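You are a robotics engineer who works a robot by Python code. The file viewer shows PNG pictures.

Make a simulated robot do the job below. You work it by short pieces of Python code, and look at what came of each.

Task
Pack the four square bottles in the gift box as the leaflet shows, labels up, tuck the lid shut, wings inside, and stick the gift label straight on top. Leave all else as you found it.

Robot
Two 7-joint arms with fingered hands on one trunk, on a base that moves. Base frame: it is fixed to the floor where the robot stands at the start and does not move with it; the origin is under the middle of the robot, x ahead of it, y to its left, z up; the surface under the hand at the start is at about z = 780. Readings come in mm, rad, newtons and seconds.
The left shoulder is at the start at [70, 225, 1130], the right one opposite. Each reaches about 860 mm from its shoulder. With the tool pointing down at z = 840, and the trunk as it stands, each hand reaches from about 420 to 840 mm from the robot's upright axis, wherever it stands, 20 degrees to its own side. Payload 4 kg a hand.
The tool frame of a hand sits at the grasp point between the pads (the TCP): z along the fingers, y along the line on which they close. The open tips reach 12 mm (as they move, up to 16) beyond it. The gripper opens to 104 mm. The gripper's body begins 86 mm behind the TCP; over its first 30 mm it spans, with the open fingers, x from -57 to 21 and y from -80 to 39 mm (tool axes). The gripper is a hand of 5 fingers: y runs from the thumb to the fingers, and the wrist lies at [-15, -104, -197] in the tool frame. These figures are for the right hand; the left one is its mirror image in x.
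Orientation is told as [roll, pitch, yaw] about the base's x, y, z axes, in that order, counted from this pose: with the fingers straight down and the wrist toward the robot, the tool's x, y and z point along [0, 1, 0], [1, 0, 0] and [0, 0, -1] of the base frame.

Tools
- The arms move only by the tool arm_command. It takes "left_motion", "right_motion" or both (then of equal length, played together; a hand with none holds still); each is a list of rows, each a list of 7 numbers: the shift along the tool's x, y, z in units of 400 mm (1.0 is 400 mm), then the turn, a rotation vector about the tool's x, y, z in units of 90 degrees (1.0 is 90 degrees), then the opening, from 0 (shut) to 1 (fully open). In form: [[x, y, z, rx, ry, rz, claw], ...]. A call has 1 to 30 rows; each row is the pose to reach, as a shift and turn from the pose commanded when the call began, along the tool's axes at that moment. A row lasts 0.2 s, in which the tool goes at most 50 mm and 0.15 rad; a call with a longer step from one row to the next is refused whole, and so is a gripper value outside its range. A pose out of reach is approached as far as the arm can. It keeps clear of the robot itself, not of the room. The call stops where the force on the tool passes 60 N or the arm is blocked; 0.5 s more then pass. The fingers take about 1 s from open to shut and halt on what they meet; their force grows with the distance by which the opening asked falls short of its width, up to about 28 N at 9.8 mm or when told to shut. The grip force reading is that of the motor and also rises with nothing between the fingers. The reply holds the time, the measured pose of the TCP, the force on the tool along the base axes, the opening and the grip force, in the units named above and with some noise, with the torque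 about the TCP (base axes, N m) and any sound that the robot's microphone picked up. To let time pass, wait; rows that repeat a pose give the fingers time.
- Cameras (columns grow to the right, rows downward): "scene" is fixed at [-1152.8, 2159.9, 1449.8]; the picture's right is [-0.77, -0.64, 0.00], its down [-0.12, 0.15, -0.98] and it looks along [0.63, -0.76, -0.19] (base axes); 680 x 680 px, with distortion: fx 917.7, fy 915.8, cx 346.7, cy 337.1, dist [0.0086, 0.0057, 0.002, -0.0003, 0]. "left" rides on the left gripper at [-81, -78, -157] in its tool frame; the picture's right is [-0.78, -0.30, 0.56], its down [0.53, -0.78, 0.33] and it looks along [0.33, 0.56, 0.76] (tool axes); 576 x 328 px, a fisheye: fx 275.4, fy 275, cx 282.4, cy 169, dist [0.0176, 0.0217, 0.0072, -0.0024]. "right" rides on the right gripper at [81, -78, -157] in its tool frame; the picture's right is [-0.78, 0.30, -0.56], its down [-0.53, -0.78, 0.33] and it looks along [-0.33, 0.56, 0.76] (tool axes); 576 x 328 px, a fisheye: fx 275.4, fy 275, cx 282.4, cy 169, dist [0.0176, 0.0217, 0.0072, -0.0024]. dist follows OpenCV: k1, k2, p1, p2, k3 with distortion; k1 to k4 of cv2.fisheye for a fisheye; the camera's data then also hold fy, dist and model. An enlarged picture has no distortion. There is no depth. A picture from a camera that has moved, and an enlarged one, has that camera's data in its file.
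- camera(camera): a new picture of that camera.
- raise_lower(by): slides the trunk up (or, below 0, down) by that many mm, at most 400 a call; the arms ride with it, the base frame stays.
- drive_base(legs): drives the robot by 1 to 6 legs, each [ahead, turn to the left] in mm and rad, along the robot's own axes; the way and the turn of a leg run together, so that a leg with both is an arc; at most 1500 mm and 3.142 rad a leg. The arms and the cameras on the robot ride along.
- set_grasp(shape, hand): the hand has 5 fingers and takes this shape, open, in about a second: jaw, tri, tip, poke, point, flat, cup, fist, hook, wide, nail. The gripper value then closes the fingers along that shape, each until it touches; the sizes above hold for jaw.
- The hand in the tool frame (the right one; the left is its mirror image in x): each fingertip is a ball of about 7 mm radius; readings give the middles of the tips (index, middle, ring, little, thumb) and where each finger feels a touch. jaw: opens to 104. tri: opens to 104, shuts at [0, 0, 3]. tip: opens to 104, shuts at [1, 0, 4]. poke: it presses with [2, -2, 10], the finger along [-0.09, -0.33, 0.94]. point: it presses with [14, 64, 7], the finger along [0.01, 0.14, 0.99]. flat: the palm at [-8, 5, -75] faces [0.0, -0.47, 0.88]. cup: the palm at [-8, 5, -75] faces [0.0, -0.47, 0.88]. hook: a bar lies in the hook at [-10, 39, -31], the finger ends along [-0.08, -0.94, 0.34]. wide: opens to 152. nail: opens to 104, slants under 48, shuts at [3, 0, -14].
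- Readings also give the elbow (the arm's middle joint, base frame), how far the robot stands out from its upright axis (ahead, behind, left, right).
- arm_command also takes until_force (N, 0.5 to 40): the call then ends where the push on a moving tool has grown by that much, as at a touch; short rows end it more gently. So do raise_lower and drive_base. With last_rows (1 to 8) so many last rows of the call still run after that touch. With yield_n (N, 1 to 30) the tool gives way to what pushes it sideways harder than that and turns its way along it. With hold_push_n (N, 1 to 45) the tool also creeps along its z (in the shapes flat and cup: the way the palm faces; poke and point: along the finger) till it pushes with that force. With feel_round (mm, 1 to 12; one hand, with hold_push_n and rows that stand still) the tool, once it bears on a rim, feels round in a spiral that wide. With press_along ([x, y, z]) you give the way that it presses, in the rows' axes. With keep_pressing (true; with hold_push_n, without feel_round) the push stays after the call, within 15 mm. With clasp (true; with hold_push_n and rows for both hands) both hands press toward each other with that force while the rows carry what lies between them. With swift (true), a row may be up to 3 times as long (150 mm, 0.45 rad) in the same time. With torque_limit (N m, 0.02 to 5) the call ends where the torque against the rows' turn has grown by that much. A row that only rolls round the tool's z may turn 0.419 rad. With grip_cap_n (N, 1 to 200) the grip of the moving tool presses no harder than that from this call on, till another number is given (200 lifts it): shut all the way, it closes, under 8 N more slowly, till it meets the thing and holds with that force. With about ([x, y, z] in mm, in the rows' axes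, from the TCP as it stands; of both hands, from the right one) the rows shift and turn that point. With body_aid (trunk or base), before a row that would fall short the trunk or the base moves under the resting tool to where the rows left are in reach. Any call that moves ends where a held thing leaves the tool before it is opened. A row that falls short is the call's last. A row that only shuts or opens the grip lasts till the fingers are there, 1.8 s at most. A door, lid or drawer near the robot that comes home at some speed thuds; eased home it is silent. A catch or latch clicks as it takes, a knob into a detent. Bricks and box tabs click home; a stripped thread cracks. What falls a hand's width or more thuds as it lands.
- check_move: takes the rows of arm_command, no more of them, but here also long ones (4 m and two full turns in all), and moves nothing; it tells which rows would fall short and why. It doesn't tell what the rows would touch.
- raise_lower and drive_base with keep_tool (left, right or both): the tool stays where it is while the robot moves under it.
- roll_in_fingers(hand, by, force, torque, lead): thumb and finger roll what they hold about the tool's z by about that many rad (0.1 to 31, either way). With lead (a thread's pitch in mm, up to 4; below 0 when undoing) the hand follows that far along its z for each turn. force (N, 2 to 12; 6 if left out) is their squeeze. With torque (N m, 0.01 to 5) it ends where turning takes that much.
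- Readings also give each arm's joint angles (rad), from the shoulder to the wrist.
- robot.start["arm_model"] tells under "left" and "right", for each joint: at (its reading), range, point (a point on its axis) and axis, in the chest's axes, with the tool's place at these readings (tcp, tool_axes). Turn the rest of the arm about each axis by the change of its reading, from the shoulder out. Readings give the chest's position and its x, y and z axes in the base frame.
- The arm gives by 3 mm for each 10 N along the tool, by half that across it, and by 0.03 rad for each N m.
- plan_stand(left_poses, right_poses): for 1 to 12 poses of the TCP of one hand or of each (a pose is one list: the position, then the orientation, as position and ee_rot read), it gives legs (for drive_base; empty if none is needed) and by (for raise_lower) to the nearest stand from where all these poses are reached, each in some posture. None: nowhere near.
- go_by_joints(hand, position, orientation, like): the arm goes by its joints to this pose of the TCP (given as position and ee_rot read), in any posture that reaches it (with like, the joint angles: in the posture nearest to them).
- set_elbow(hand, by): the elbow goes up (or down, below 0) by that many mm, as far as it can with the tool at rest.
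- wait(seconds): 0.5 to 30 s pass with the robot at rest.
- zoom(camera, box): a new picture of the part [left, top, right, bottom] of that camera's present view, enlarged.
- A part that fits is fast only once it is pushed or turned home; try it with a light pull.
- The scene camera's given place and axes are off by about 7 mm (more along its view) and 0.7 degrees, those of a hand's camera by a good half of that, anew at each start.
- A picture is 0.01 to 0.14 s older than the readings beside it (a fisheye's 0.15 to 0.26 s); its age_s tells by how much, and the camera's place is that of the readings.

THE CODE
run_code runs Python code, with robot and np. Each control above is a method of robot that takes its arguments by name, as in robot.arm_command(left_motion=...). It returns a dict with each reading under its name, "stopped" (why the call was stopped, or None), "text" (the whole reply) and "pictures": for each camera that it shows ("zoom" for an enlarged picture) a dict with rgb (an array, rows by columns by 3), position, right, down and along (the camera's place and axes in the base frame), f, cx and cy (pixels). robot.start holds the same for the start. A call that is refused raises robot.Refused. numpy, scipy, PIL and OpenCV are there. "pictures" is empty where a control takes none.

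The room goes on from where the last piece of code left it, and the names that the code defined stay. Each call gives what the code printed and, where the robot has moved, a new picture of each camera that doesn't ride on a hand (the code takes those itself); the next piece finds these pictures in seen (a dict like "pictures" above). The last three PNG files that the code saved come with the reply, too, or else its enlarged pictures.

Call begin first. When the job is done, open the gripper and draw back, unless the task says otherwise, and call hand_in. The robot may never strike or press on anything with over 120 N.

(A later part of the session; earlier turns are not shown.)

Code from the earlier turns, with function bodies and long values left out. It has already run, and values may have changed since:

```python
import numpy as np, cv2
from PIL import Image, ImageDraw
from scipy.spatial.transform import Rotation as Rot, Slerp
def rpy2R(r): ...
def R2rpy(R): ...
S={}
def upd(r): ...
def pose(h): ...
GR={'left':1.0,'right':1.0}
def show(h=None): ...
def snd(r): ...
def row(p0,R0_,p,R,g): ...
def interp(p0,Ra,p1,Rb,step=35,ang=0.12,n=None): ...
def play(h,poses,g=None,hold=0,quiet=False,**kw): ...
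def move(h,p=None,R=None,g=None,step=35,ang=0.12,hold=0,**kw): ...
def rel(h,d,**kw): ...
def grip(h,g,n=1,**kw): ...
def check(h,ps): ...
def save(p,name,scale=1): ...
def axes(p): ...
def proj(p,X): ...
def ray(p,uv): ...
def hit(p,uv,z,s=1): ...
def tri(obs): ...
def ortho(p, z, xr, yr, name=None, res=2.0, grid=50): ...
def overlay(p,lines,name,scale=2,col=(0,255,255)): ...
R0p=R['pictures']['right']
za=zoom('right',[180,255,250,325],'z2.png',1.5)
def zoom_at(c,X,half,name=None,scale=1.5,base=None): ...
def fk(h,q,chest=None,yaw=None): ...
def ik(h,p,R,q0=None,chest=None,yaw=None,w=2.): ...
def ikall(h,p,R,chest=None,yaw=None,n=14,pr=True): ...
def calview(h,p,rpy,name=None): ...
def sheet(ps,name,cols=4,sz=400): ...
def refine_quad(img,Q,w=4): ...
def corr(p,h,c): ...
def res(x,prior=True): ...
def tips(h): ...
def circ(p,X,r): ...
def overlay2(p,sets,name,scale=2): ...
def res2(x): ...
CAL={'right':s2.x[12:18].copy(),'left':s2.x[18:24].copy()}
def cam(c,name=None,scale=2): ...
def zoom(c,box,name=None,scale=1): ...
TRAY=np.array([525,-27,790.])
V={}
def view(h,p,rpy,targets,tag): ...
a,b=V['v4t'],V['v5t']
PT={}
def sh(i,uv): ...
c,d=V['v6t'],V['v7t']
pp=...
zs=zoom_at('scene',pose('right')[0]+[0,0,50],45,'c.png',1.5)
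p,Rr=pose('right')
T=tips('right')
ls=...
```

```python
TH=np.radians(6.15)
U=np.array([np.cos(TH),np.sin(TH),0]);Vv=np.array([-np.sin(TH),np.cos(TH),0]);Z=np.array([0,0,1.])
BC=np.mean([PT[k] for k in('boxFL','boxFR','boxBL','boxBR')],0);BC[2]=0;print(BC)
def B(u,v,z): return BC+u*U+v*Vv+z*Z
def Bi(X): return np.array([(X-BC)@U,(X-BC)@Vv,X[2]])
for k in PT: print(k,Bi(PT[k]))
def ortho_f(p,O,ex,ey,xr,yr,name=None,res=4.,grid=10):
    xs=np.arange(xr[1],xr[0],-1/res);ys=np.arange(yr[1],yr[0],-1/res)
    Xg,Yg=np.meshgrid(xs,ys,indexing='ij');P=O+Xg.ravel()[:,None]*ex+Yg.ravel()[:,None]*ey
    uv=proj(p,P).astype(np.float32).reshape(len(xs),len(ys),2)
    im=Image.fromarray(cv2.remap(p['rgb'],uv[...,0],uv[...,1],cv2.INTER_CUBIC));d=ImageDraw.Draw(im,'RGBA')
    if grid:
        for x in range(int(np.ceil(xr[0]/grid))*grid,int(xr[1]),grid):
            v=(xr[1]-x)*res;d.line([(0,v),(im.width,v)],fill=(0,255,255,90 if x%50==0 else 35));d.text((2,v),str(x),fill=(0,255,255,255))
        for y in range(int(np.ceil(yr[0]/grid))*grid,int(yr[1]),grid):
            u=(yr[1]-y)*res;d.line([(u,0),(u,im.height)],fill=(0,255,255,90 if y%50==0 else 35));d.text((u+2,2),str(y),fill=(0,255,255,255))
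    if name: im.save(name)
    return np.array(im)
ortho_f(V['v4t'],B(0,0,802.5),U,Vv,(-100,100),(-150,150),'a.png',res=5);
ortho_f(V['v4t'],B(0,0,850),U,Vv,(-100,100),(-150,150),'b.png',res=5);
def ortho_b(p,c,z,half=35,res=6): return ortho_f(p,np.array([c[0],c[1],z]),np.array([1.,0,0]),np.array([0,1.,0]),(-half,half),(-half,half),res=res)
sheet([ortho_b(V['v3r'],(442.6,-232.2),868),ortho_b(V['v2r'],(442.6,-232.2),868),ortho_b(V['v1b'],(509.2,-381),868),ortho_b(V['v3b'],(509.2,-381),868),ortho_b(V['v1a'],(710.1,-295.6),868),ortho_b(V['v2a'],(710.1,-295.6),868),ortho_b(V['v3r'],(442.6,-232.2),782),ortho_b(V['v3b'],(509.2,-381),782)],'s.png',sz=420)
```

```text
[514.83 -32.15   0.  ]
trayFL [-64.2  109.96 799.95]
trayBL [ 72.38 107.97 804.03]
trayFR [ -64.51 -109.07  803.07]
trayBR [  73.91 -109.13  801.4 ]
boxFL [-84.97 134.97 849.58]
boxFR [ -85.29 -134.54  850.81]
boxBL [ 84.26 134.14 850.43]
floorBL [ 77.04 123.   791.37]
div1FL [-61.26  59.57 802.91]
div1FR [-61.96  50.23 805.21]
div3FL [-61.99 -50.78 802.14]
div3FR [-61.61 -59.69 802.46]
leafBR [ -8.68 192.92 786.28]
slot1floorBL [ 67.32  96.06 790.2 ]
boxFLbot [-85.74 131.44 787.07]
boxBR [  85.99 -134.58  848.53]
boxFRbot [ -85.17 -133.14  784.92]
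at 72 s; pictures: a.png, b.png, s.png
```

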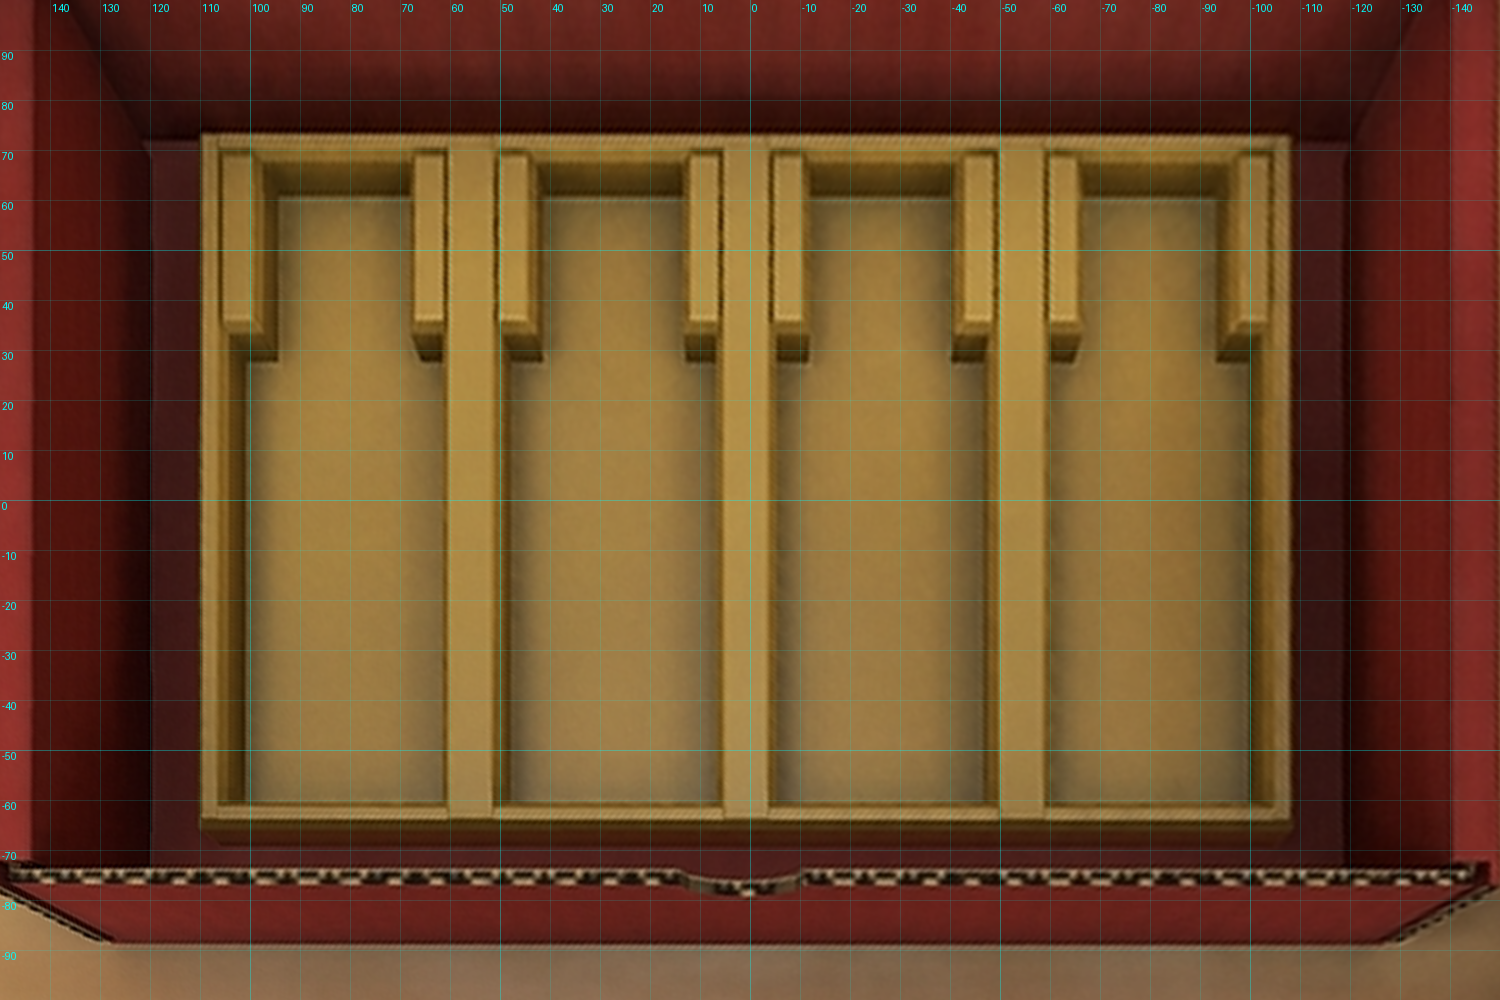

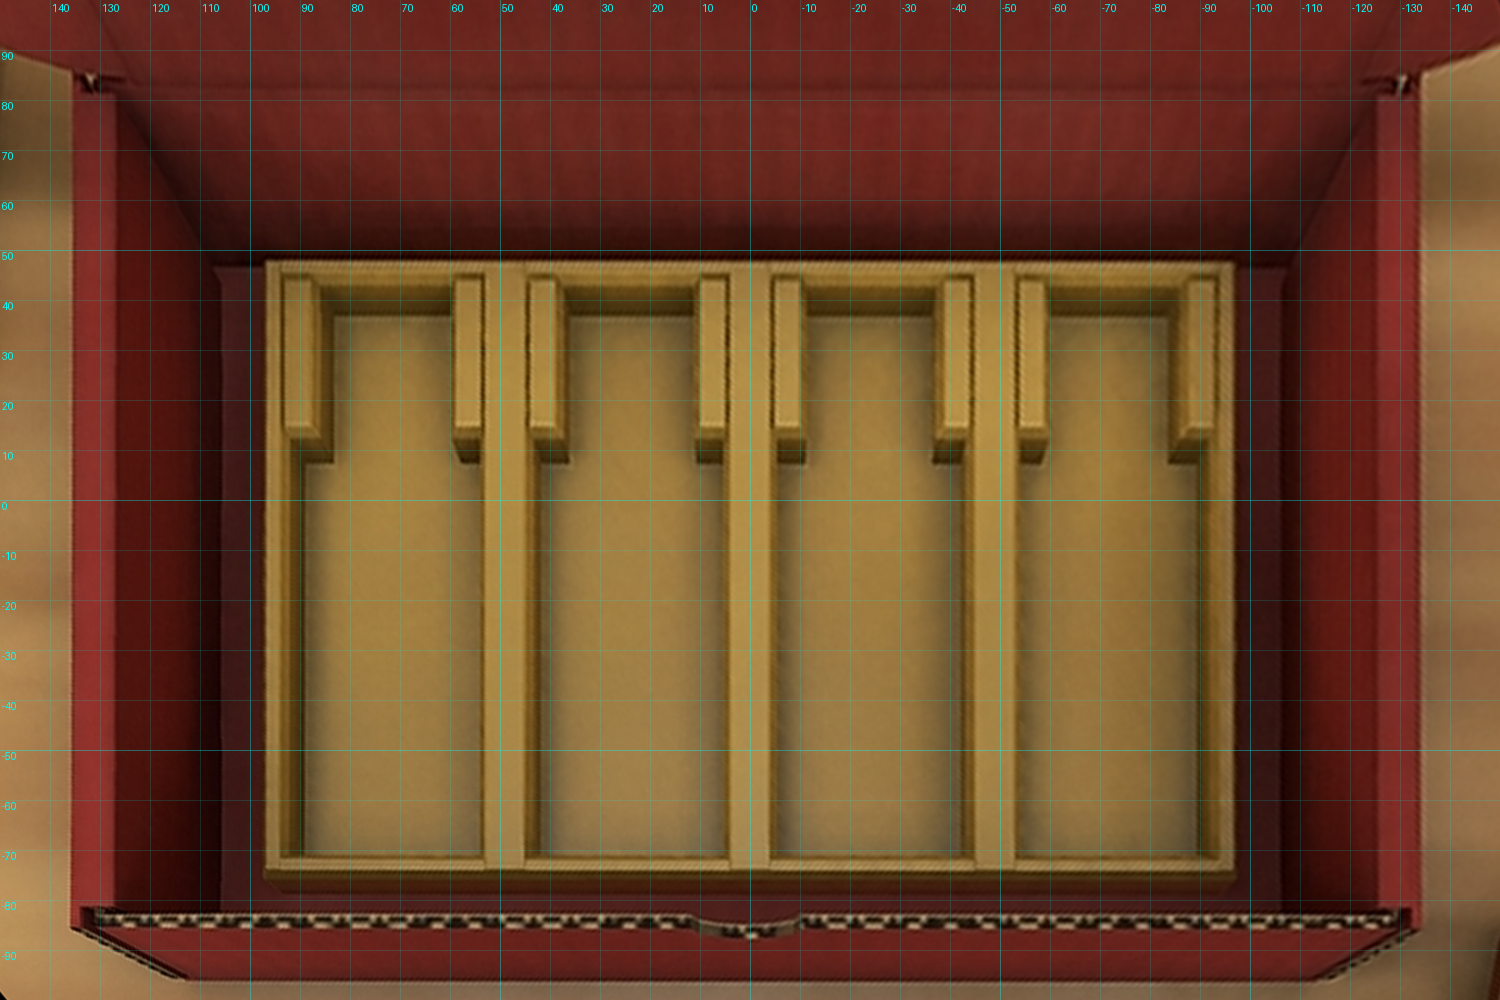

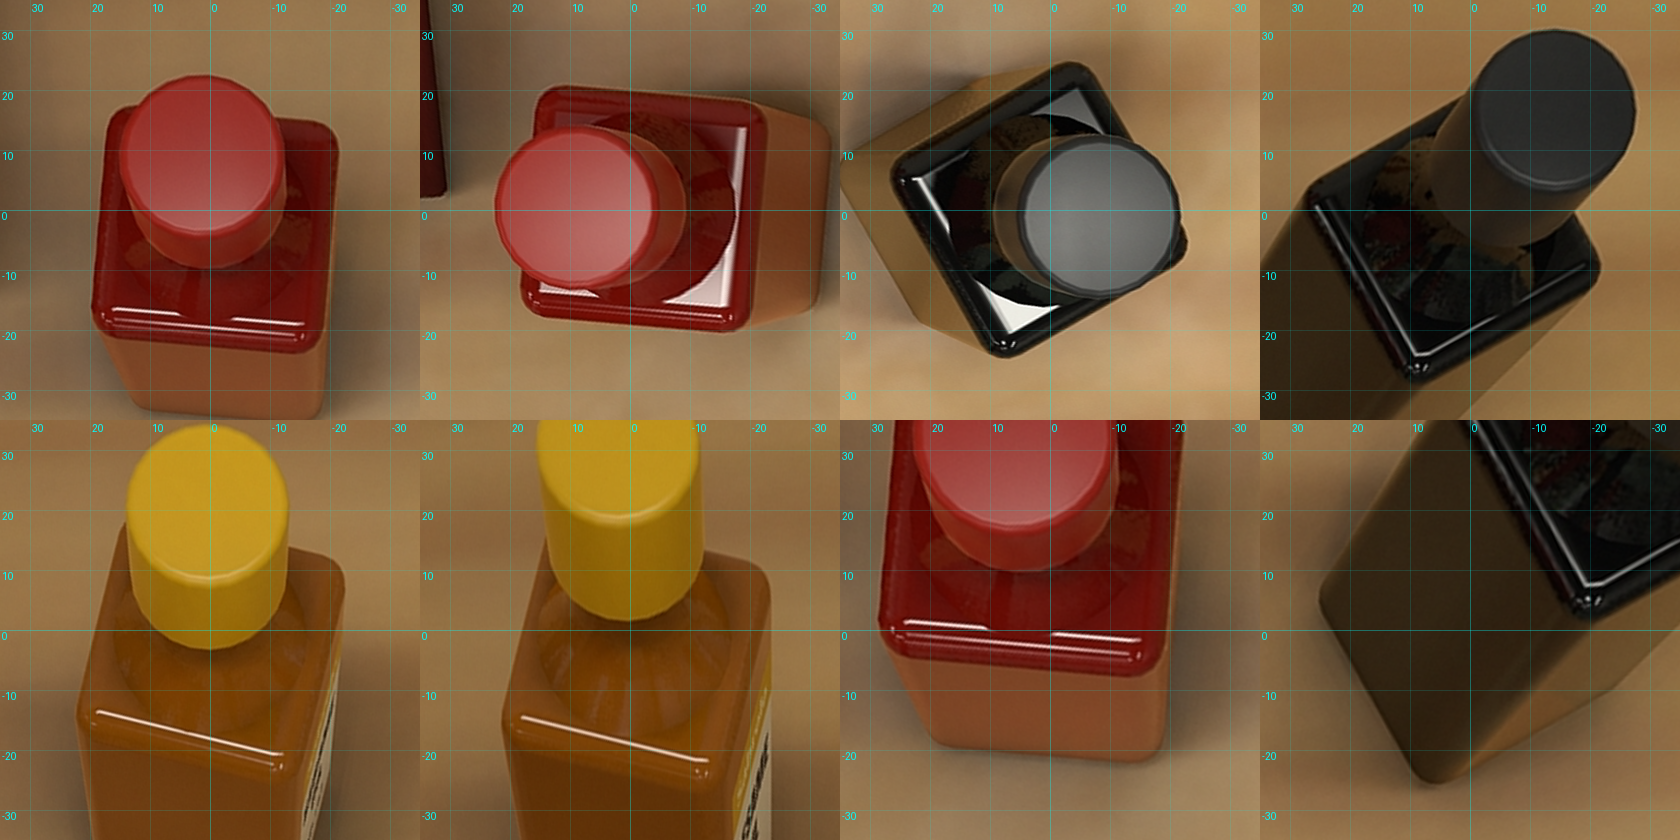

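```python
print(Bi(hit(V['v4t'],(0,833),781,2)),Bi(hit(V['v4t'],(800,1150),781,2)),Bi(hit(V['v5t'],(700,10),781,2)))
r=upd(robot.set_grasp(shape='tri',hand='right'));print(S['right_fingertips'])
grip('right',38/104,n=4);print(S['right_fingertips'])
zoom_at('scene',pose('right')[0]+[0,0,50],45,'c.png',1.5)
def Rz(a): return Rot.from_euler('z',a).as_matrix()
def side_R(h,az):
    # tool z along azimuth az, little finger up
    zt=np.array([np.cos(az),np.sin(az),0]);xt=Z if h=='left' else -Z
    return np.array([xt,np.cross(zt,xt),zt]).T
for zc in (1200,1280):
    print('chest',zc)
    print(' L side');ikall('left',B(-130,200,829),side_R('left',TH),chest=[0,0,zc],n=8)
    print(' L slot1');ikall('left',B(-10,83,830),[0,0,TH-np.pi/2],chest=[0,0,zc],n=8)
    print(' L slot3');ikall('left',B(-10,-27,830),[0,0,TH-np.pi/2],chest=[0,0,zc],n=8)
    print(' R stage');ikall('right',B(-120,200,855),[0,0,TH+np.pi/2],chest=[0,0,zc],n=8)
print(S['left_joint angles'],S['right_joint angles'])
```

```text
[-160.78  118.67  781.  ] [-163.75 -140.02  781.  ] [-158.53  368.14  781.  ]
[[8.6, 58.1, 3.1], [-9.3, 58.4, 4.2], [-25.0, -7.5, -51.4], [-36.1, -9.8, -58.3], [-0.5, -58.8, 2.6]]
right p [420.1, -111.3, 979.9] rpy [0.004, -0.003, 0.62] F [-0.1, -0.3, 0.1] T [0.02, -0.01, -0.02] gap 38.4 gf 0.1 stop None
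[[9.1, 25.8, 4.4], [-8.9, 26.4, 3.9], [-25.5, -7.4, -55.5], [-37.2, -8.9, -62.0], [-0.3, -27.2, 3.4]]
chest 1200
 L side
  marg 0.46 [ 0.21  1.01 -1.54  2.05  1.46  0.98 -2.52] elbow [ 111.  493. 1011.]
  marg 0.46 [-0.02  0.98 -1.25  2.05 -1.77 -0.84  0.65] elbow [  72.  489. 1002.]
  marg 0.46 [ 0.02  0.99 -1.3   2.05 -1.75 -0.87  0.65] elbow [  79.  490. 1003.]
  marg 0.41 [-0.74  0.08 -0.02  2.05 -1.06  0.54 -0.53] elbow [-137.  252.  944.]
  marg 0.41 [-0.74  0.02  0.02  2.05 -1.14  0.6  -0.48] elbow [-138.  234.  943.]
 L slot1
  marg 0.78 [ 0.73  0.5  -0.9   1.63  1.25 -1.23 -0.68] elbow [278. 368. 987.]
  marg 0.61 [ 0.59  0.37 -0.67  1.63 -2.04  1.4   2.39] elbow [258. 334. 951.]
  marg 0.58 [ 0.58  0.35 -0.64  1.63 -2.06  1.43  2.37] elbow [255. 327. 946.]
  marg 0.00 [ 1.83  0.31 -2.57  1.63  0.05  0.27  1.5 ] elbow [ 381.  315. 1265.]
 L slot3
  marg 0.63 [ 0.83  0.23 -1.02  1.44  1.14 -1.18 -0.57] elbow [317. 284. 989.]
  marg 0.49 [ 0.73  0.16 -0.85  1.44 -2.12  1.3   2.51] elbow [298. 262. 964.]
  marg 0.44 [ 0.81  0.22 -0.99  1.44 -2.02  1.21  2.56] elbow [314. 281. 984.]
  marg 0.00 [ 1.81 -0.01 -2.57  1.44  0.28  0.26  1.52] elbow [ 394.  212. 1262.]
 R stage
  marg 0.46 [ 0.73  0.06 -1.11  1.69  0.97 -1.33 -0.4 ] elbow [ 297. -226.  960.]
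  marg 0.37 [ 0.58 -0.03 -0.94  1.69 -2.3   1.47  2.62] elbow [ 261. -199.  932.]
  marg 0.03 [ 2.   -0.32 -2.54  1.69  1.18  0.18  0.8 ] elbow [ 359. -111. 1314.]
chest 1280
 L side
  marg 0.78 [-0.09  0.82 -1.17  1.73 -2.02 -0.85  0.9 ] elbow [  55.  453. 1041.]
  marg 0.78 [ 0.04  0.85 -1.35  1.73 -1.91 -0.94  0.85] elbow [  83.  459. 1047.]
  marg 0.68 [ 0.14  0.86 -1.5   1.73  1.3   1.01 -2.32] elbow [ 104.  461. 1051.]
  marg 0.67 [-0.48  0.56 -0.56  1.73  0.42  0.55 -1.78] elbow [ -47.  391. 1019.]
  marg 0.36 [-0.63 -0.04  0.07  1.73 -1.    0.76 -0.72] elbow [-109.  212. 1003.]
 L slot1
  marg 0.85 [ 0.64  0.45 -0.94  1.46  1.22 -1.1  -0.84] elbow [ 262.  354. 1044.]
  marg 0.75 [ 0.55  0.38 -0.77  1.46 -2.02  1.2   2.25] elbow [ 246.  334. 1022.]
  marg 0.70 [ 0.48  0.29 -0.62  1.46 -2.12  1.3   2.2 ] elbow [ 231.  310. 1004.]
  marg 0.00 [ 1.62  0.27 -2.57  1.46  0.22  0.25  1.25] elbow [ 391.  301. 1279.]
 L slot3
  marg 0.59 [ 0.74  0.19 -1.04  1.27  1.12 -1.05 -0.72] elbow [ 297.  270. 1045.]
  marg 0.54 [ 0.66  0.14 -0.9   1.27 -2.12  1.13  2.37] elbow [ 282.  255. 1028.]
  marg 0.50 [ 0.62  0.1  -0.82  1.27 -2.19  1.18  2.33] elbow [ 273.  244. 1020.]
  marg 0.00 [ 1.59 -0.02 -2.57  1.27 -2.86 -0.25 -1.72] elbow [ 400.  206. 1269.]
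  marg 0.00 [ 1.59 -0.02 -2.57  1.27  0.27  0.25  1.43] elbow [ 400.  206. 1269.]
 R stage
  marg 0.44 [ 0.57  0.04 -1.08  1.54  0.88 -1.22 -0.59] elbow [ 257. -220. 1007.]
  marg 0.39 [ 0.5  -0.01 -0.98  1.54 -2.34  1.29  2.49] elbow [ 237. -206.  995.]
  marg 0.34 [ 1.49 -0.04 -2.22  1.54  1.58 -0.28 -0.12] elbow [ 397. -195. 1241.]
[0.934, 1.026, -0.588, 1.899, 1.002, -1.525, 0.586] [0.286, 0.681, -0.71, 2.199, 0.531, -1.251, 0.335]
at 75 s; pictures: scene, c.png
```

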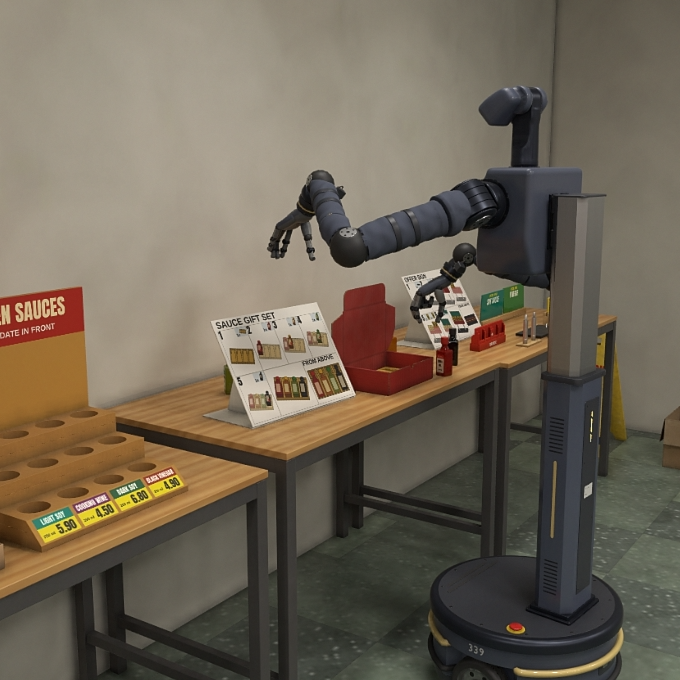

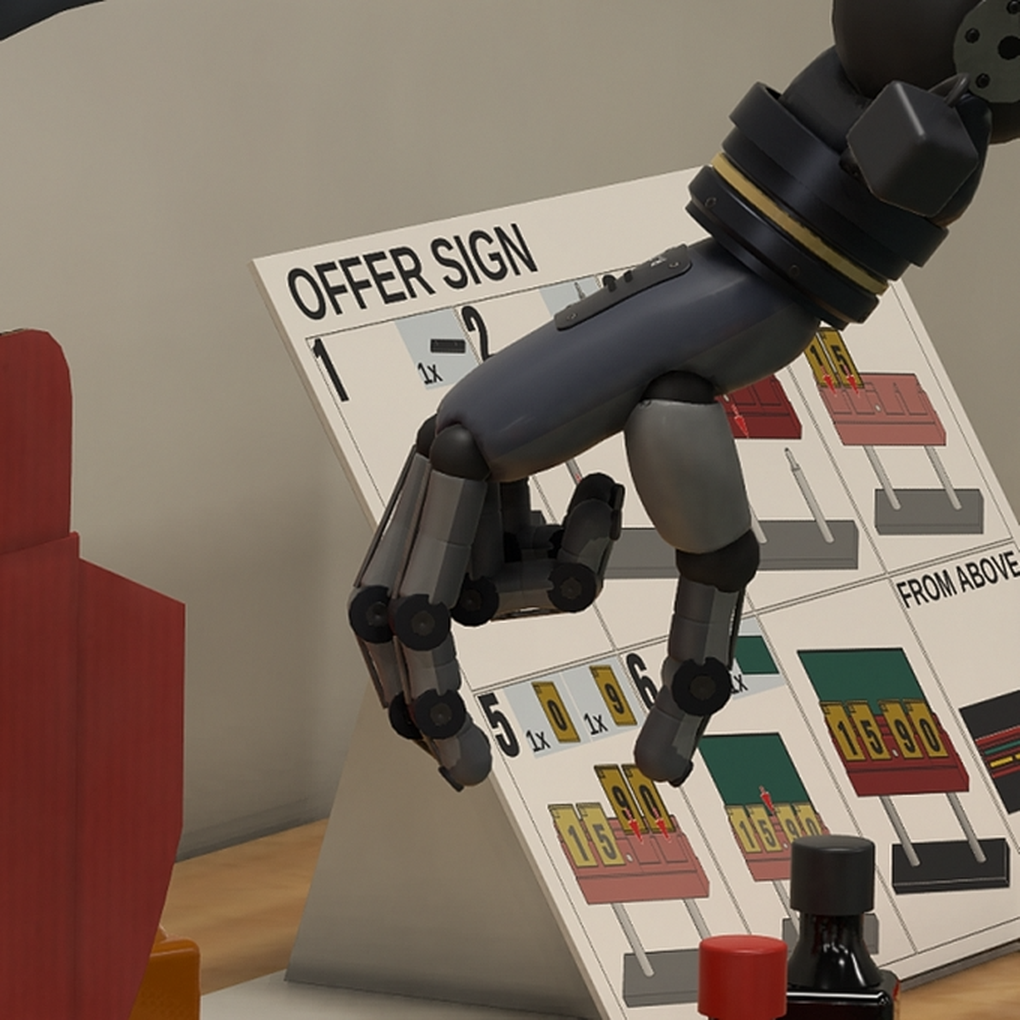

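```python
move('right',[500,-250,1080],[0,0,0],quiet=True)
r=upd(robot.raise_lower(by=-70));print(S['chest position'])
move('right',[575,-285,960],[0,0,0],g=0.15,quiet=True)
move('right',[575,-285,810],[0,0,0],hold=1)
print(S['right_fingertips'])
r=move('right',[575,-285,782],[0,0,0],step=2,until_force=2.5)
print(r['text']);print(tips('right'))
move('right',[575,-285,960],[0,0,0],quiet=True)
```

```text
[0.3, 0.4, 1282.0]
right p [574.5, -284.9, 808.0] rpy [-0.002, -0.003, 0.003] F [0.5, 0.2, 0.4] T [-0.02, 0.02, -0.03] gap 14.4 gf 0.0 stop None
[[8.9, 15.0, 3.6], [-9.4, 15.0, 4.3], [-25.1, -7.4, -55.1], [-36.1, -8.0, -62.0], [-0.4, -16.6, 3.2]]
   >> right_touch: [-, -, -, -, [3.0, -19.1, 11.7]]
   >> stopped in row 11 (right hand): the force on the tool changed by as much as was asked; the commanded pose now lies on the row's line, as far along as the tool got
right p [576.7, -285.9, 791.8] rpy [-0.002, -0.003, 0.003] F [0.4, 0.1, -0.2] T [-0.01, 0.01, 0.01] gap 14.7 gf 0.0 stop stopped in row 11 (right hand): the force on the tool changed by as much as was asked; the commanded pose now lies on the row's line, as far along as the tool got
time: 83.3
left_position: [558.1, 330.0, 1130.2]
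left_ee_rot: [-0.007, 0.001, 0.002]
left_wrist_force: [-0.3, -0.4, -0.2]
left_wrist_torque: [-0.01, 0.02, 0.0]
left_finger_gap: 103.5
left_gripper_force: 0.0
left_shape: jaw
left_fingertips: [[-5.6, 58.0, 2.6], [11.6, 58.9, 4.2], [28.1, 60.0, 0.1], [43.5, 56.2, -19.3], [0.1, -59.6, 2.2]]
left_joint angles: [0.932, 1.026, -0.588, 1.899, 1.0, -1.524, 0.586]
left_elbow: [225.4, 502.9, 1187.5]
right_position: [576.7, -285.9, 791.8]
right_ee_rot: [-0.002, -0.003, 0.003]
right_wrist_force: [0.4, 0.1, -0.2]
right_wrist_torque: [-0.01, 0.01, 0.01]
right_finger_gap: 14.7
right_gripper_force: 0.0
right_shape: tri
right_fingertips: [[8.9, 15.0, 3.6], [-9.4, 15.0, 4.3], [-25.1, -7.4, -55.1], [-36.1, -8.0, -62.0], [-0.4, -16.6, 3.2]]
right_touch: [-, -, -, -, [3.0, -19.1, 11.7]]
right_joint angles: [0.33, 0.581, -0.51, 1.473, 0.387, -0.925, 0.456]
right_elbow: [177.0, -399.0, 1022.7]
right joints allow a turn about the tool's z of: [2.269, -1.745]
trunk travel left (down, up): [-776.0, 164.0]
robot x, y, heading: [0.0, 2.8, -0.003]
stands out: [634.0, 270.0, 582.0, 476.0]
chest position: [-0.0, -0.2, 1280.2]
chest axes: [[1.0, 0.0, 0.0], [0.0, 1.0, -0.0001], [0.0, 0.0001, 1.0]]
stopped in row 11 (right hand): the force on the tool changed by as much as was asked; the commanded pose now lies on the row's line, as far along as the tool got
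[[ 591.68 -276.96  788.23]
 [ 591.74 -295.26  787.56]
 [ 569.21 -310.91  846.93]
 [ 568.62 -321.9   853.85]
 [ 560.11 -286.36  788.55]]
at 85 s; pictures: scene
```

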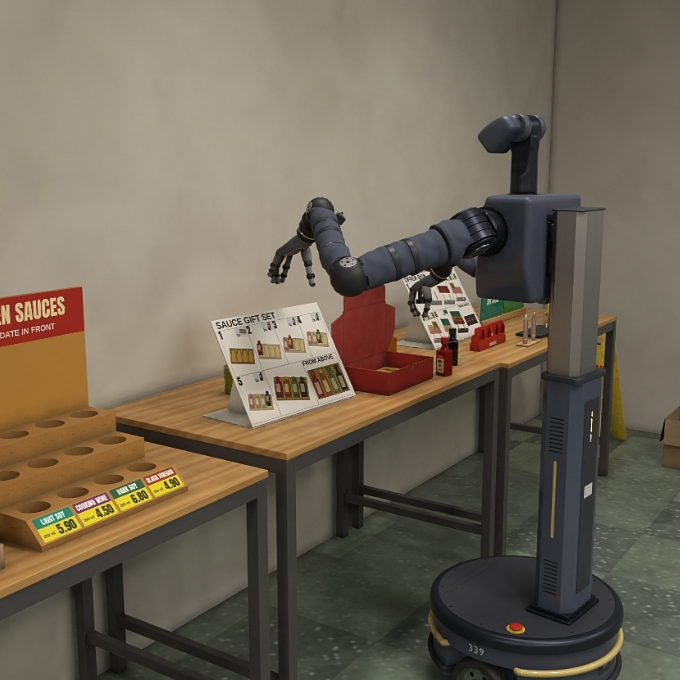

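```python
def fine(h,p,R,tol=0.7,n=3,**kw):
    R=np.array(R,float)
    if R.shape==(3,): R=rpy2R(R)
    for i in range(n):
        a,b=pose(h)
        if np.linalg.norm(a-p)<tol and np.linalg.norm(Rot.from_matrix(b.T@R).as_rotvec())<0.006: break
        r=move(h,p,R,hold=1,quiet=True,**kw)
        if r['stopped']: break
    show(h)
def bottle_lines(base,a,n,w=19,hb=84,ht=123):
    base=np.array(base,float);s=np.cross(a,n)
    c=[w*(n+s),w*(n-s),w*(-n-s),w*(-n+s)]
    L=[[base+k+a*hh for k in c+c[:1]] for hh in(0,hb)]+[[base+k,base+k+a*hb] for k in c]
    L+=[[base+a*hh+12*(np.cos(t)*n+np.sin(t)*s) for t in np.linspace(0,2*np.pi,17)] for hh in(ht,)]
    return L
def azv(d): return np.array([np.cos(np.radians(d)),np.sin(np.radians(d)),0])
yr=np.radians(-4.4)
move('right',[442.6,-232.5,965],[0,0,yr],g=62/104,quiet=True)
move('right',[442.6,-232.5,925],[0,0,yr],quiet=True)
fine('right',[442.6,-232.5,925],[0,0,yr])
upd(robot.wait(seconds=0.5))
z=zoom_at('right',[442.6,-232.5,870],90)
overlay2(z,[(z,bottle_lines([442.6,-232.5,780],Z,azv(85.6)),(0,255,255))],'a.png',2);
V['red_top']=z
```

```text
right p [442.7, -233.6, 925.9] rpy [0.002, 0.0, -0.073] F [-0.1, 0.1, 0.4] T [-0.05, 0.01, -0.02] gap 62.0 gf 0.0 stop None
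at 90 s; pictures: scene, a.png
```

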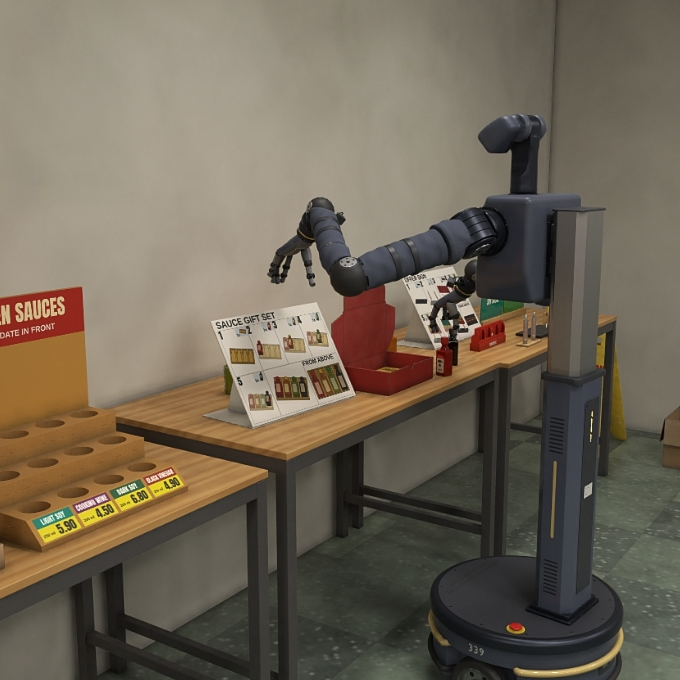

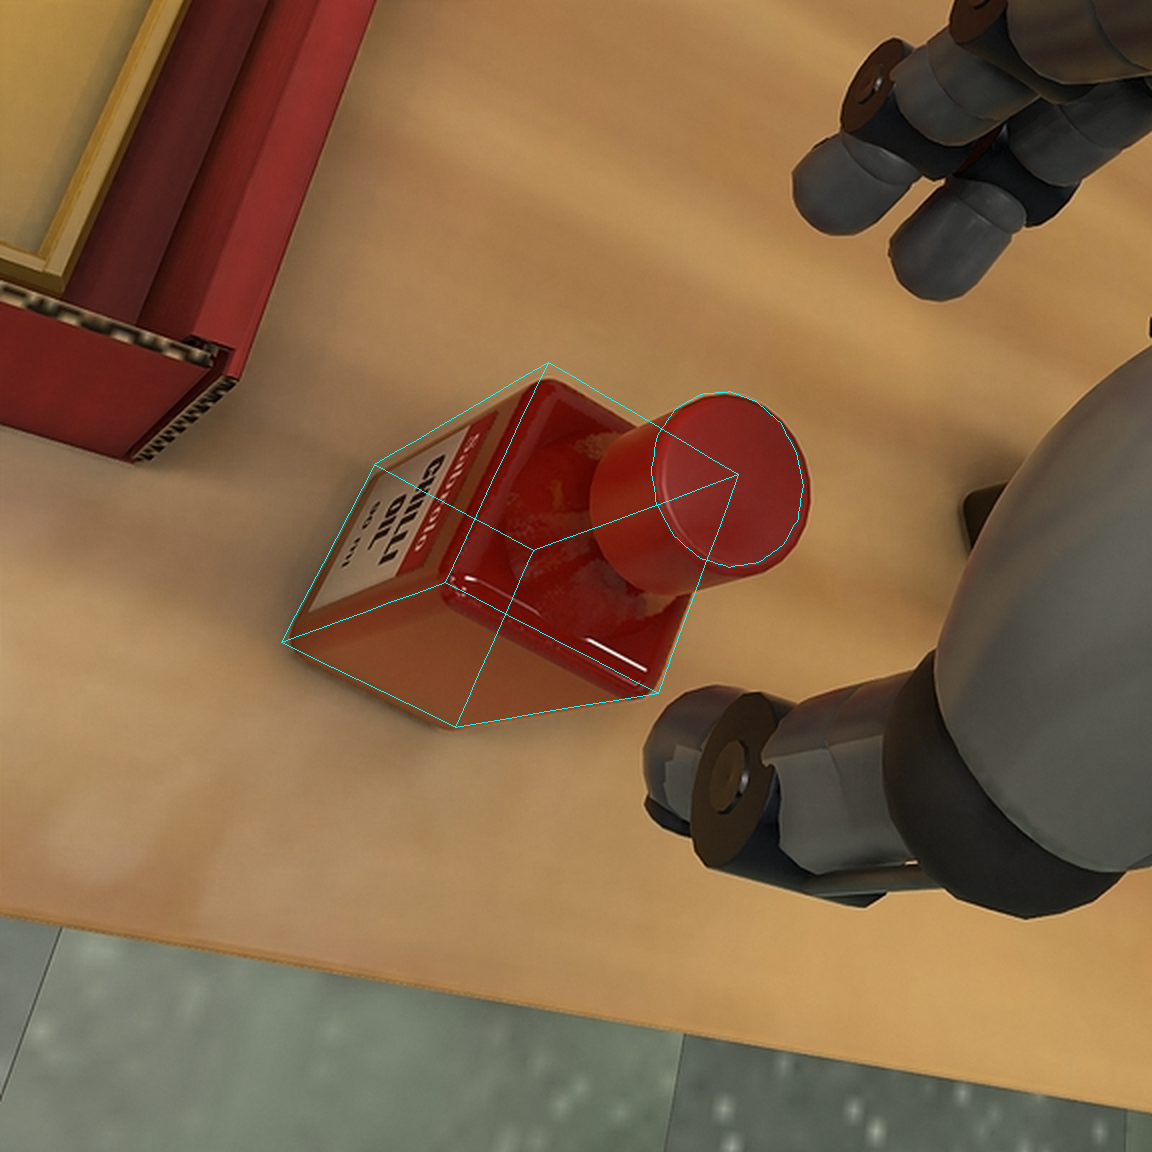

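```python
r=move('right',[441.8,-232.8,856],[0,0,yr],step=8,until_force=4)
if not r['stopped']:
    fine('right',[441.8,-232.8,856],[0,0,yr],n=1)
    grip('right',44/104,n=2)
    r=grip('right',0,n=2,grip_cap_n=16);print(S['right_fingertips'],S.get('right_touch'))
    rel('right',[0,0,25],step=6,hold=3)
z=zoom_at('right',pose('right')[0],100,'a.png',1.5)
zoom_at('scene',pose('right')[0],45,'b.png',1.2);
```

```text
right p [442.7, -232.8, 852.7] rpy [0.002, 0.0, -0.073] F [0.0, -0.8, 0.1] T [0.0, -0.01, 0.0] gap 62.0 gf 0.1 stop None
right p [442.7, -233.2, 857.9] rpy [-0.004, 0.006, -0.082] F [-0.4, 0.3, -0.1] T [-0.01, 0.02, 0.03] gap 62.0 gf 0.0 stop None
right p [442.6, -233.1, 857.8] rpy [-0.004, 0.006, -0.082] F [0.1, -0.2, -0.4] T [-0.02, -0.02, 0.01] gap 44.0 gf 0.2 stop None
   >> right_touch: [[9.3, 20.0, 3.4], [-7.4, 19.9, 4.3], -, -, [-0.1, -19.7, 3.1]]
right p [442.9, -233.4, 857.6] rpy [-0.004, 0.006, -0.082] F [1.5, 0.0, -0.9] T [-0.03, 0.0, -0.02] gap 33.8 gf 16.3 stop None
[[7.8, 25.2, 4.5], [-8.7, 25.0, 4.1], [-23.1, -7.4, -63.2], [-35.6, -6.5, -68.0], [-0.7, -25.4, 3.5]] [[9.3, 20.0, 3.4], [-7.4, 19.9, 4.3], None, None, [-0.1, -19.7, 3.1]]
   >> right_touch: [[9.0, 20.5, 4.2], [-9.8, 20.1, 3.9], -, -, [0.4, -19.6, 2.3]]
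right p [439.4, -232.9, 883.1] rpy [-0.004, 0.008, -0.082] F [-0.5, 0.0, -2.0] T [-0.03, -0.03, 0.01] gap 33.8 gf 16.0 stop None
at 98 s; pictures: scene, a.png, b.png
```

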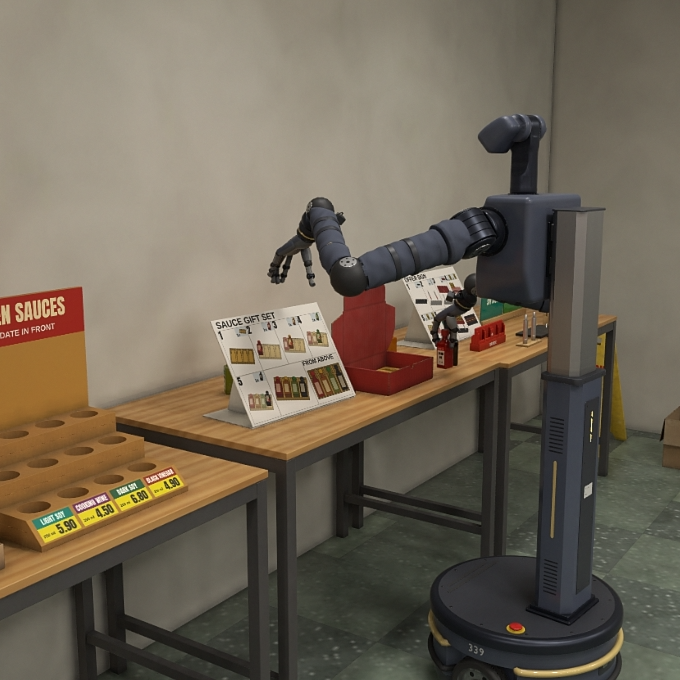

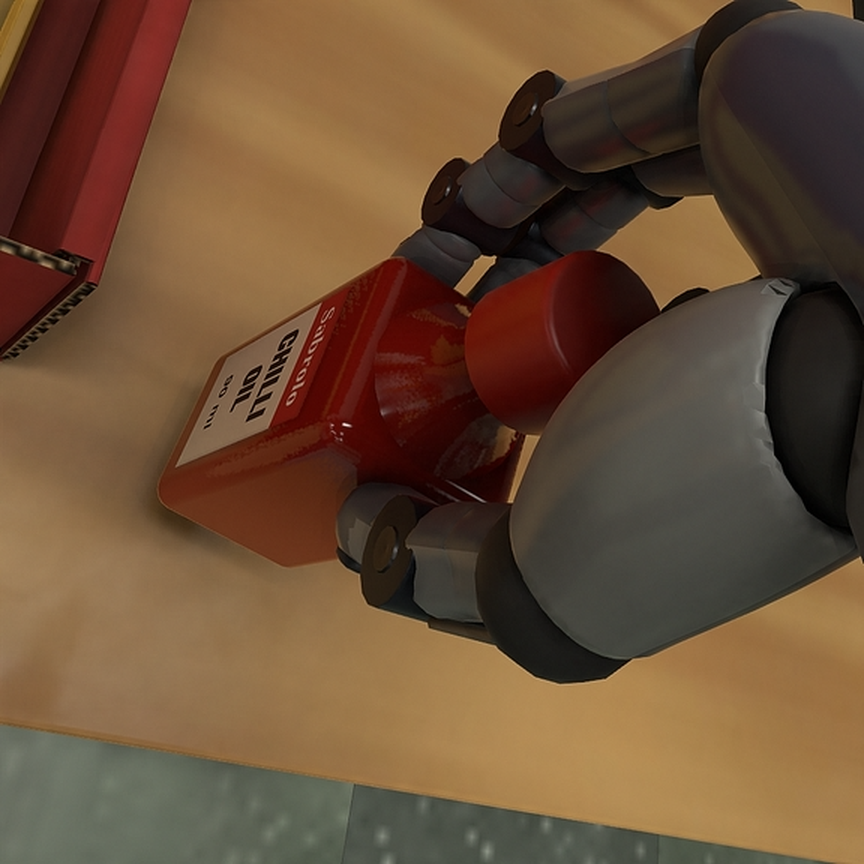

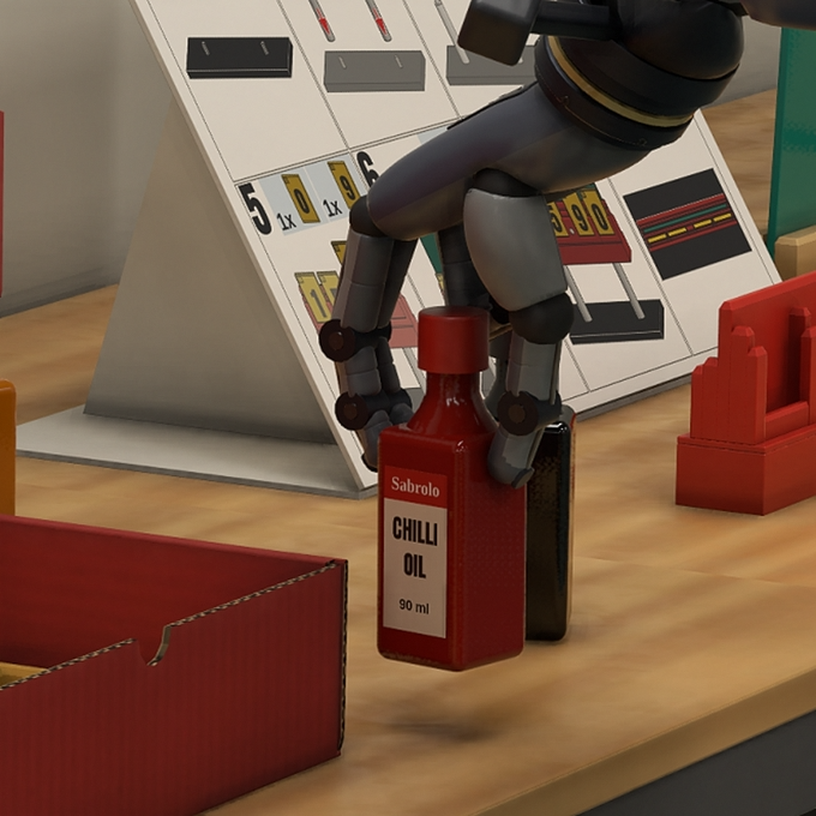

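```python
CMD={}
def resync(h=None):
    for hh in([h] if h else['left','right']): CMD[hh]=pose(hh)
resync()
def cpose(h): return CMD[h]
def blend(h,k=0.25):
    p,R=CMD[h];a,b=pose(h)
    if np.linalg.norm(a-p)>6 or np.linalg.norm(Rot.from_matrix(R.T@b).as_rotvec())>0.04: CMD[h]=(a,b);return
    CMD[h]=(p+k*(a-p),R@Rot.from_rotvec(k*Rot.from_matrix(R.T@b).as_rotvec()).as_matrix())
def play(h,poses,g=None,hold=0,quiet=False,k=0.25,**kw):
    if g is None: g=GR[h]
    poses=list(poses)+[poses[-1]]*hold
    r=None
    while poses:
        ch=poses[:30];poses=poses[30:]
        p0,Ra=cpose(h)
        rows=[row(p0,Ra,p,R,g) for p,R in ch]
        r=upd(robot.arm_command(**{h+'_motion':rows},**kw)); GR[h]=g
        if not quiet or r['stopped']: snd(r)
        else:
            for l in r['text'].split('\n'):
                if any(w in l.lower() for w in('sound','heard','short','thud','click')): print('   >>',l)
        if r['stopped']: resync(h);break
        CMD[h]=(np.array(ch[-1][0],float),ch[-1][1])
        if k: blend(h,k)
    if not quiet: show(h)
    return r
def move(h,p=None,R=None,g=None,step=35,ang=0.12,hold=0,**kw):
    p0,Ra=cpose(h)
    if p is None: p=p0
    if R is None: R=Ra
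    R=np.array(R,float)
    if R.shape==(3,): R=rpy2R(R)
    return play(h,interp(p0,Ra,p,R,step,ang),g,hold,**kw)
def rel(h,d,**kw): return move(h,cpose(h)[0]+np.array(d,float),**kw)
def fine(h,p,R,tol=0.8,n=4,**kw):
    R=np.array(R,float);p=np.array(p,float)
    if R.shape==(3,): R=rpy2R(R)
    for i in range(n):
        a,b=pose(h)
        if np.linalg.norm(a-p)<tol and np.linalg.norm(Rot.from_matrix(b.T@R).as_rotvec())<0.007: break
        blend(h,0.6)
        r=move(h,p,R,hold=1,quiet=True,k=0,**kw)
        if r['stopped']: break
    show(h);print('   err',pose(h)[0]-p,Rot.from_matrix(pose(h)[1]@R.T).as_rotvec()*1000)
STG=B(-100,215,0)
yst=TH+np.pi/2
move('right',[420,-232,985],[0,0,yr],step=25,quiet=True)
move('right',STG+[0,0,985],[0,0,yst],step=25,ang=0.08)
move('right',STG+[0,0,872],[0,0,yst],step=15,hold=1)
fine('right',STG+[0,0,868],[0,0,yst],n=2)
r=move('right',STG+[0,0,852],[0,0,yst],step=2,until_force=3)
zoom_at('scene',pose('right')[0],45,'b.png',1.2);
```

```text
>> right_touch: [[8.8, 20.0, 4.2], [-9.2, 19.1, 3.7], -, -, [0.1, -19.3, 3.1]]
right p [393.7, 171.5, 983.3] rpy [-0.007, 0.006, 1.68] F [0.0, 0.7, -2.2] T [0.01, 0.01, -0.02] gap 33.6 gf 16.0 stop None
   >> right_touch: [[8.5, 19.9, 4.8], [-9.2, 19.8, 3.9], -, -, [0.4, -20.4, 2.6]]
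right p [394.3, 170.8, 872.1] rpy [-0.005, 0.004, 1.679] F [0.2, 0.5, -2.5] T [0.02, 0.0, -0.02] gap 33.6 gf 16.1 stop None
right p [391.4, 171.2, 868.1] rpy [-0.002, -0.002, 1.678] F [0.2, 0.7, -2.3] T [-0.01, -0.02, 0.0] gap 33.6 gf 16.6 stop None
   err [-0.97  0.3   0.1 ] [ 2.2  -1.77 -0.14]
   >> right_touch: [[8.2, 19.3, 4.1], [-8.9, 19.8, 3.9], -, -, [0.7, -19.8, 2.7]]
   >> stopped in row 8 (right hand): the force on the tool changed by as much as was asked; the commanded pose now lies on the row's line, as far along as the tool got
right p [391.1, 171.5, 860.1] rpy [-0.002, 0.0, 1.678] F [-0.2, 1.1, -1.5] T [-0.03, -0.02, -0.01] gap 32.8 gf 15.5 stop stopped in row 8 (right hand): the force on the tool changed by as much as was asked; the commanded pose now lies on the row's line, as far along as the tool got
at 109 s; pictures: scene, b.png
```

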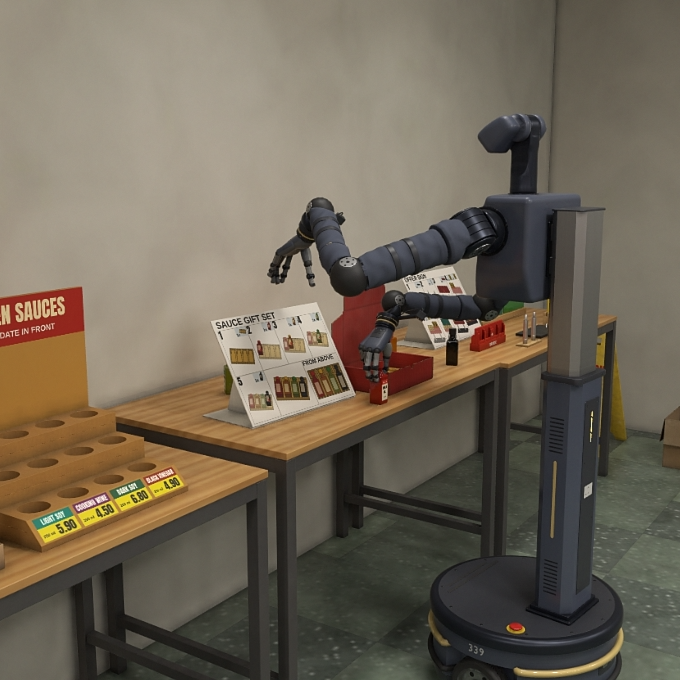

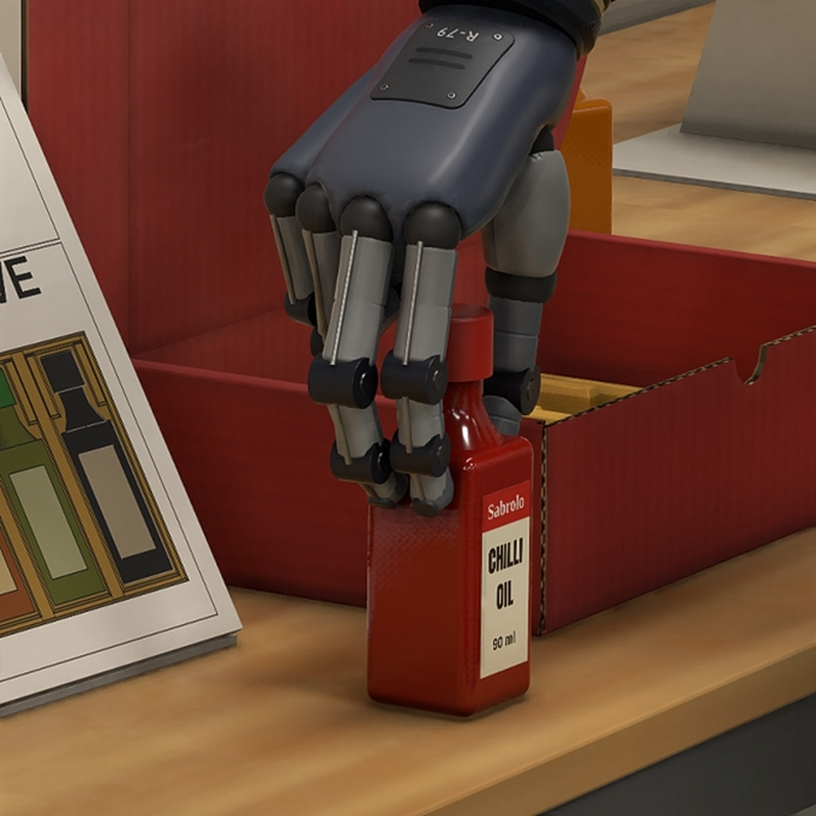

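```python
rel('right',[0,0,-1.5],hold=3,k=0)
grip('right',41/104,n=3)
grip('right',62/104,n=3)
rel('right',[0,0,90],step=15,quiet=True)
upd(robot.wait(seconds=0.5))
z=zoom_at('right',STG+[0,0,850],90)
overlay2(z,[(z,bottle_lines(STG+[0,0,780],Z,-U),(0,255,255))],'a.png',2);
V['stg1']=z
move('right',[420,-100,1020],[0,0,0.8],quiet=True)
move('right',[430,-400,1050],[0,0,0.0],quiet=True)
r=upd(robot.set_grasp(shape='tri',hand='left'));GR['left']=1.0;print(S['left_fingertips'])
check('left',[([420,330,1080],[0,0,0]),([400,260,1020],[0,0,TH-np.pi/2]),(B(-160,215,940),side_R('left',TH)),(B(-160,215,829),side_R('left',TH)),(B(-113,215,829),side_R('left',TH)),(B(-113,215,940),side_R('left',TH)),(B(-60,83,940),[0,0,TH-np.pi/2]),(B(-10,83,830),[0,0,TH-np.pi/2])]);
```

```text
>> right_touch: [[8.5, 19.7, 4.3], [-8.9, 20.1, 4.1], -, -, [-0.5, -19.4, 2.8]]
right p [391.1, 171.8, 859.8] rpy [-0.002, 0.0, 1.678] F [0.7, 1.4, 2.9] T [-0.04, -0.02, -0.01] gap 32.8 gf 16.1 stop None
right p [391.8, 171.3, 856.0] rpy [-0.002, -0.002, 1.678] F [0.5, 0.3, 0.0] T [0.02, 0.02, 0.0] gap 41.1 gf 0.1 stop None
right p [391.9, 171.1, 856.1] rpy [-0.002, -0.002, 1.678] F [0.0, -0.7, -0.1] T [-0.02, -0.01, -0.01] gap 63.4 gf 0.0 stop None
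[[-7.2, 58.3, 3.0], [9.1, 58.9, 3.6], [25.0, -6.9, -52.2], [36.6, -8.9, -57.4], [0.1, -59.6, 2.2]]
left hand would fall short: row 3 (row 3: joint 4 at its end (1 is at the shoulder); short by 84.0 mm and 0.995 rad; another posture of the arm reaches the last pose; with body_aid the robot looks for a place from which the rows are in reach)
left fingertips at the last pose, as now bent (base frame): [[495.0, -9.0, 826.0], [512.0, -8.0, 825.0], [521.0, 60.0, 882.0], [533.0, 63.0, 886.0], [491.0, 109.0, 827.0]]
at 121 s; pictures: scene, a.png
```

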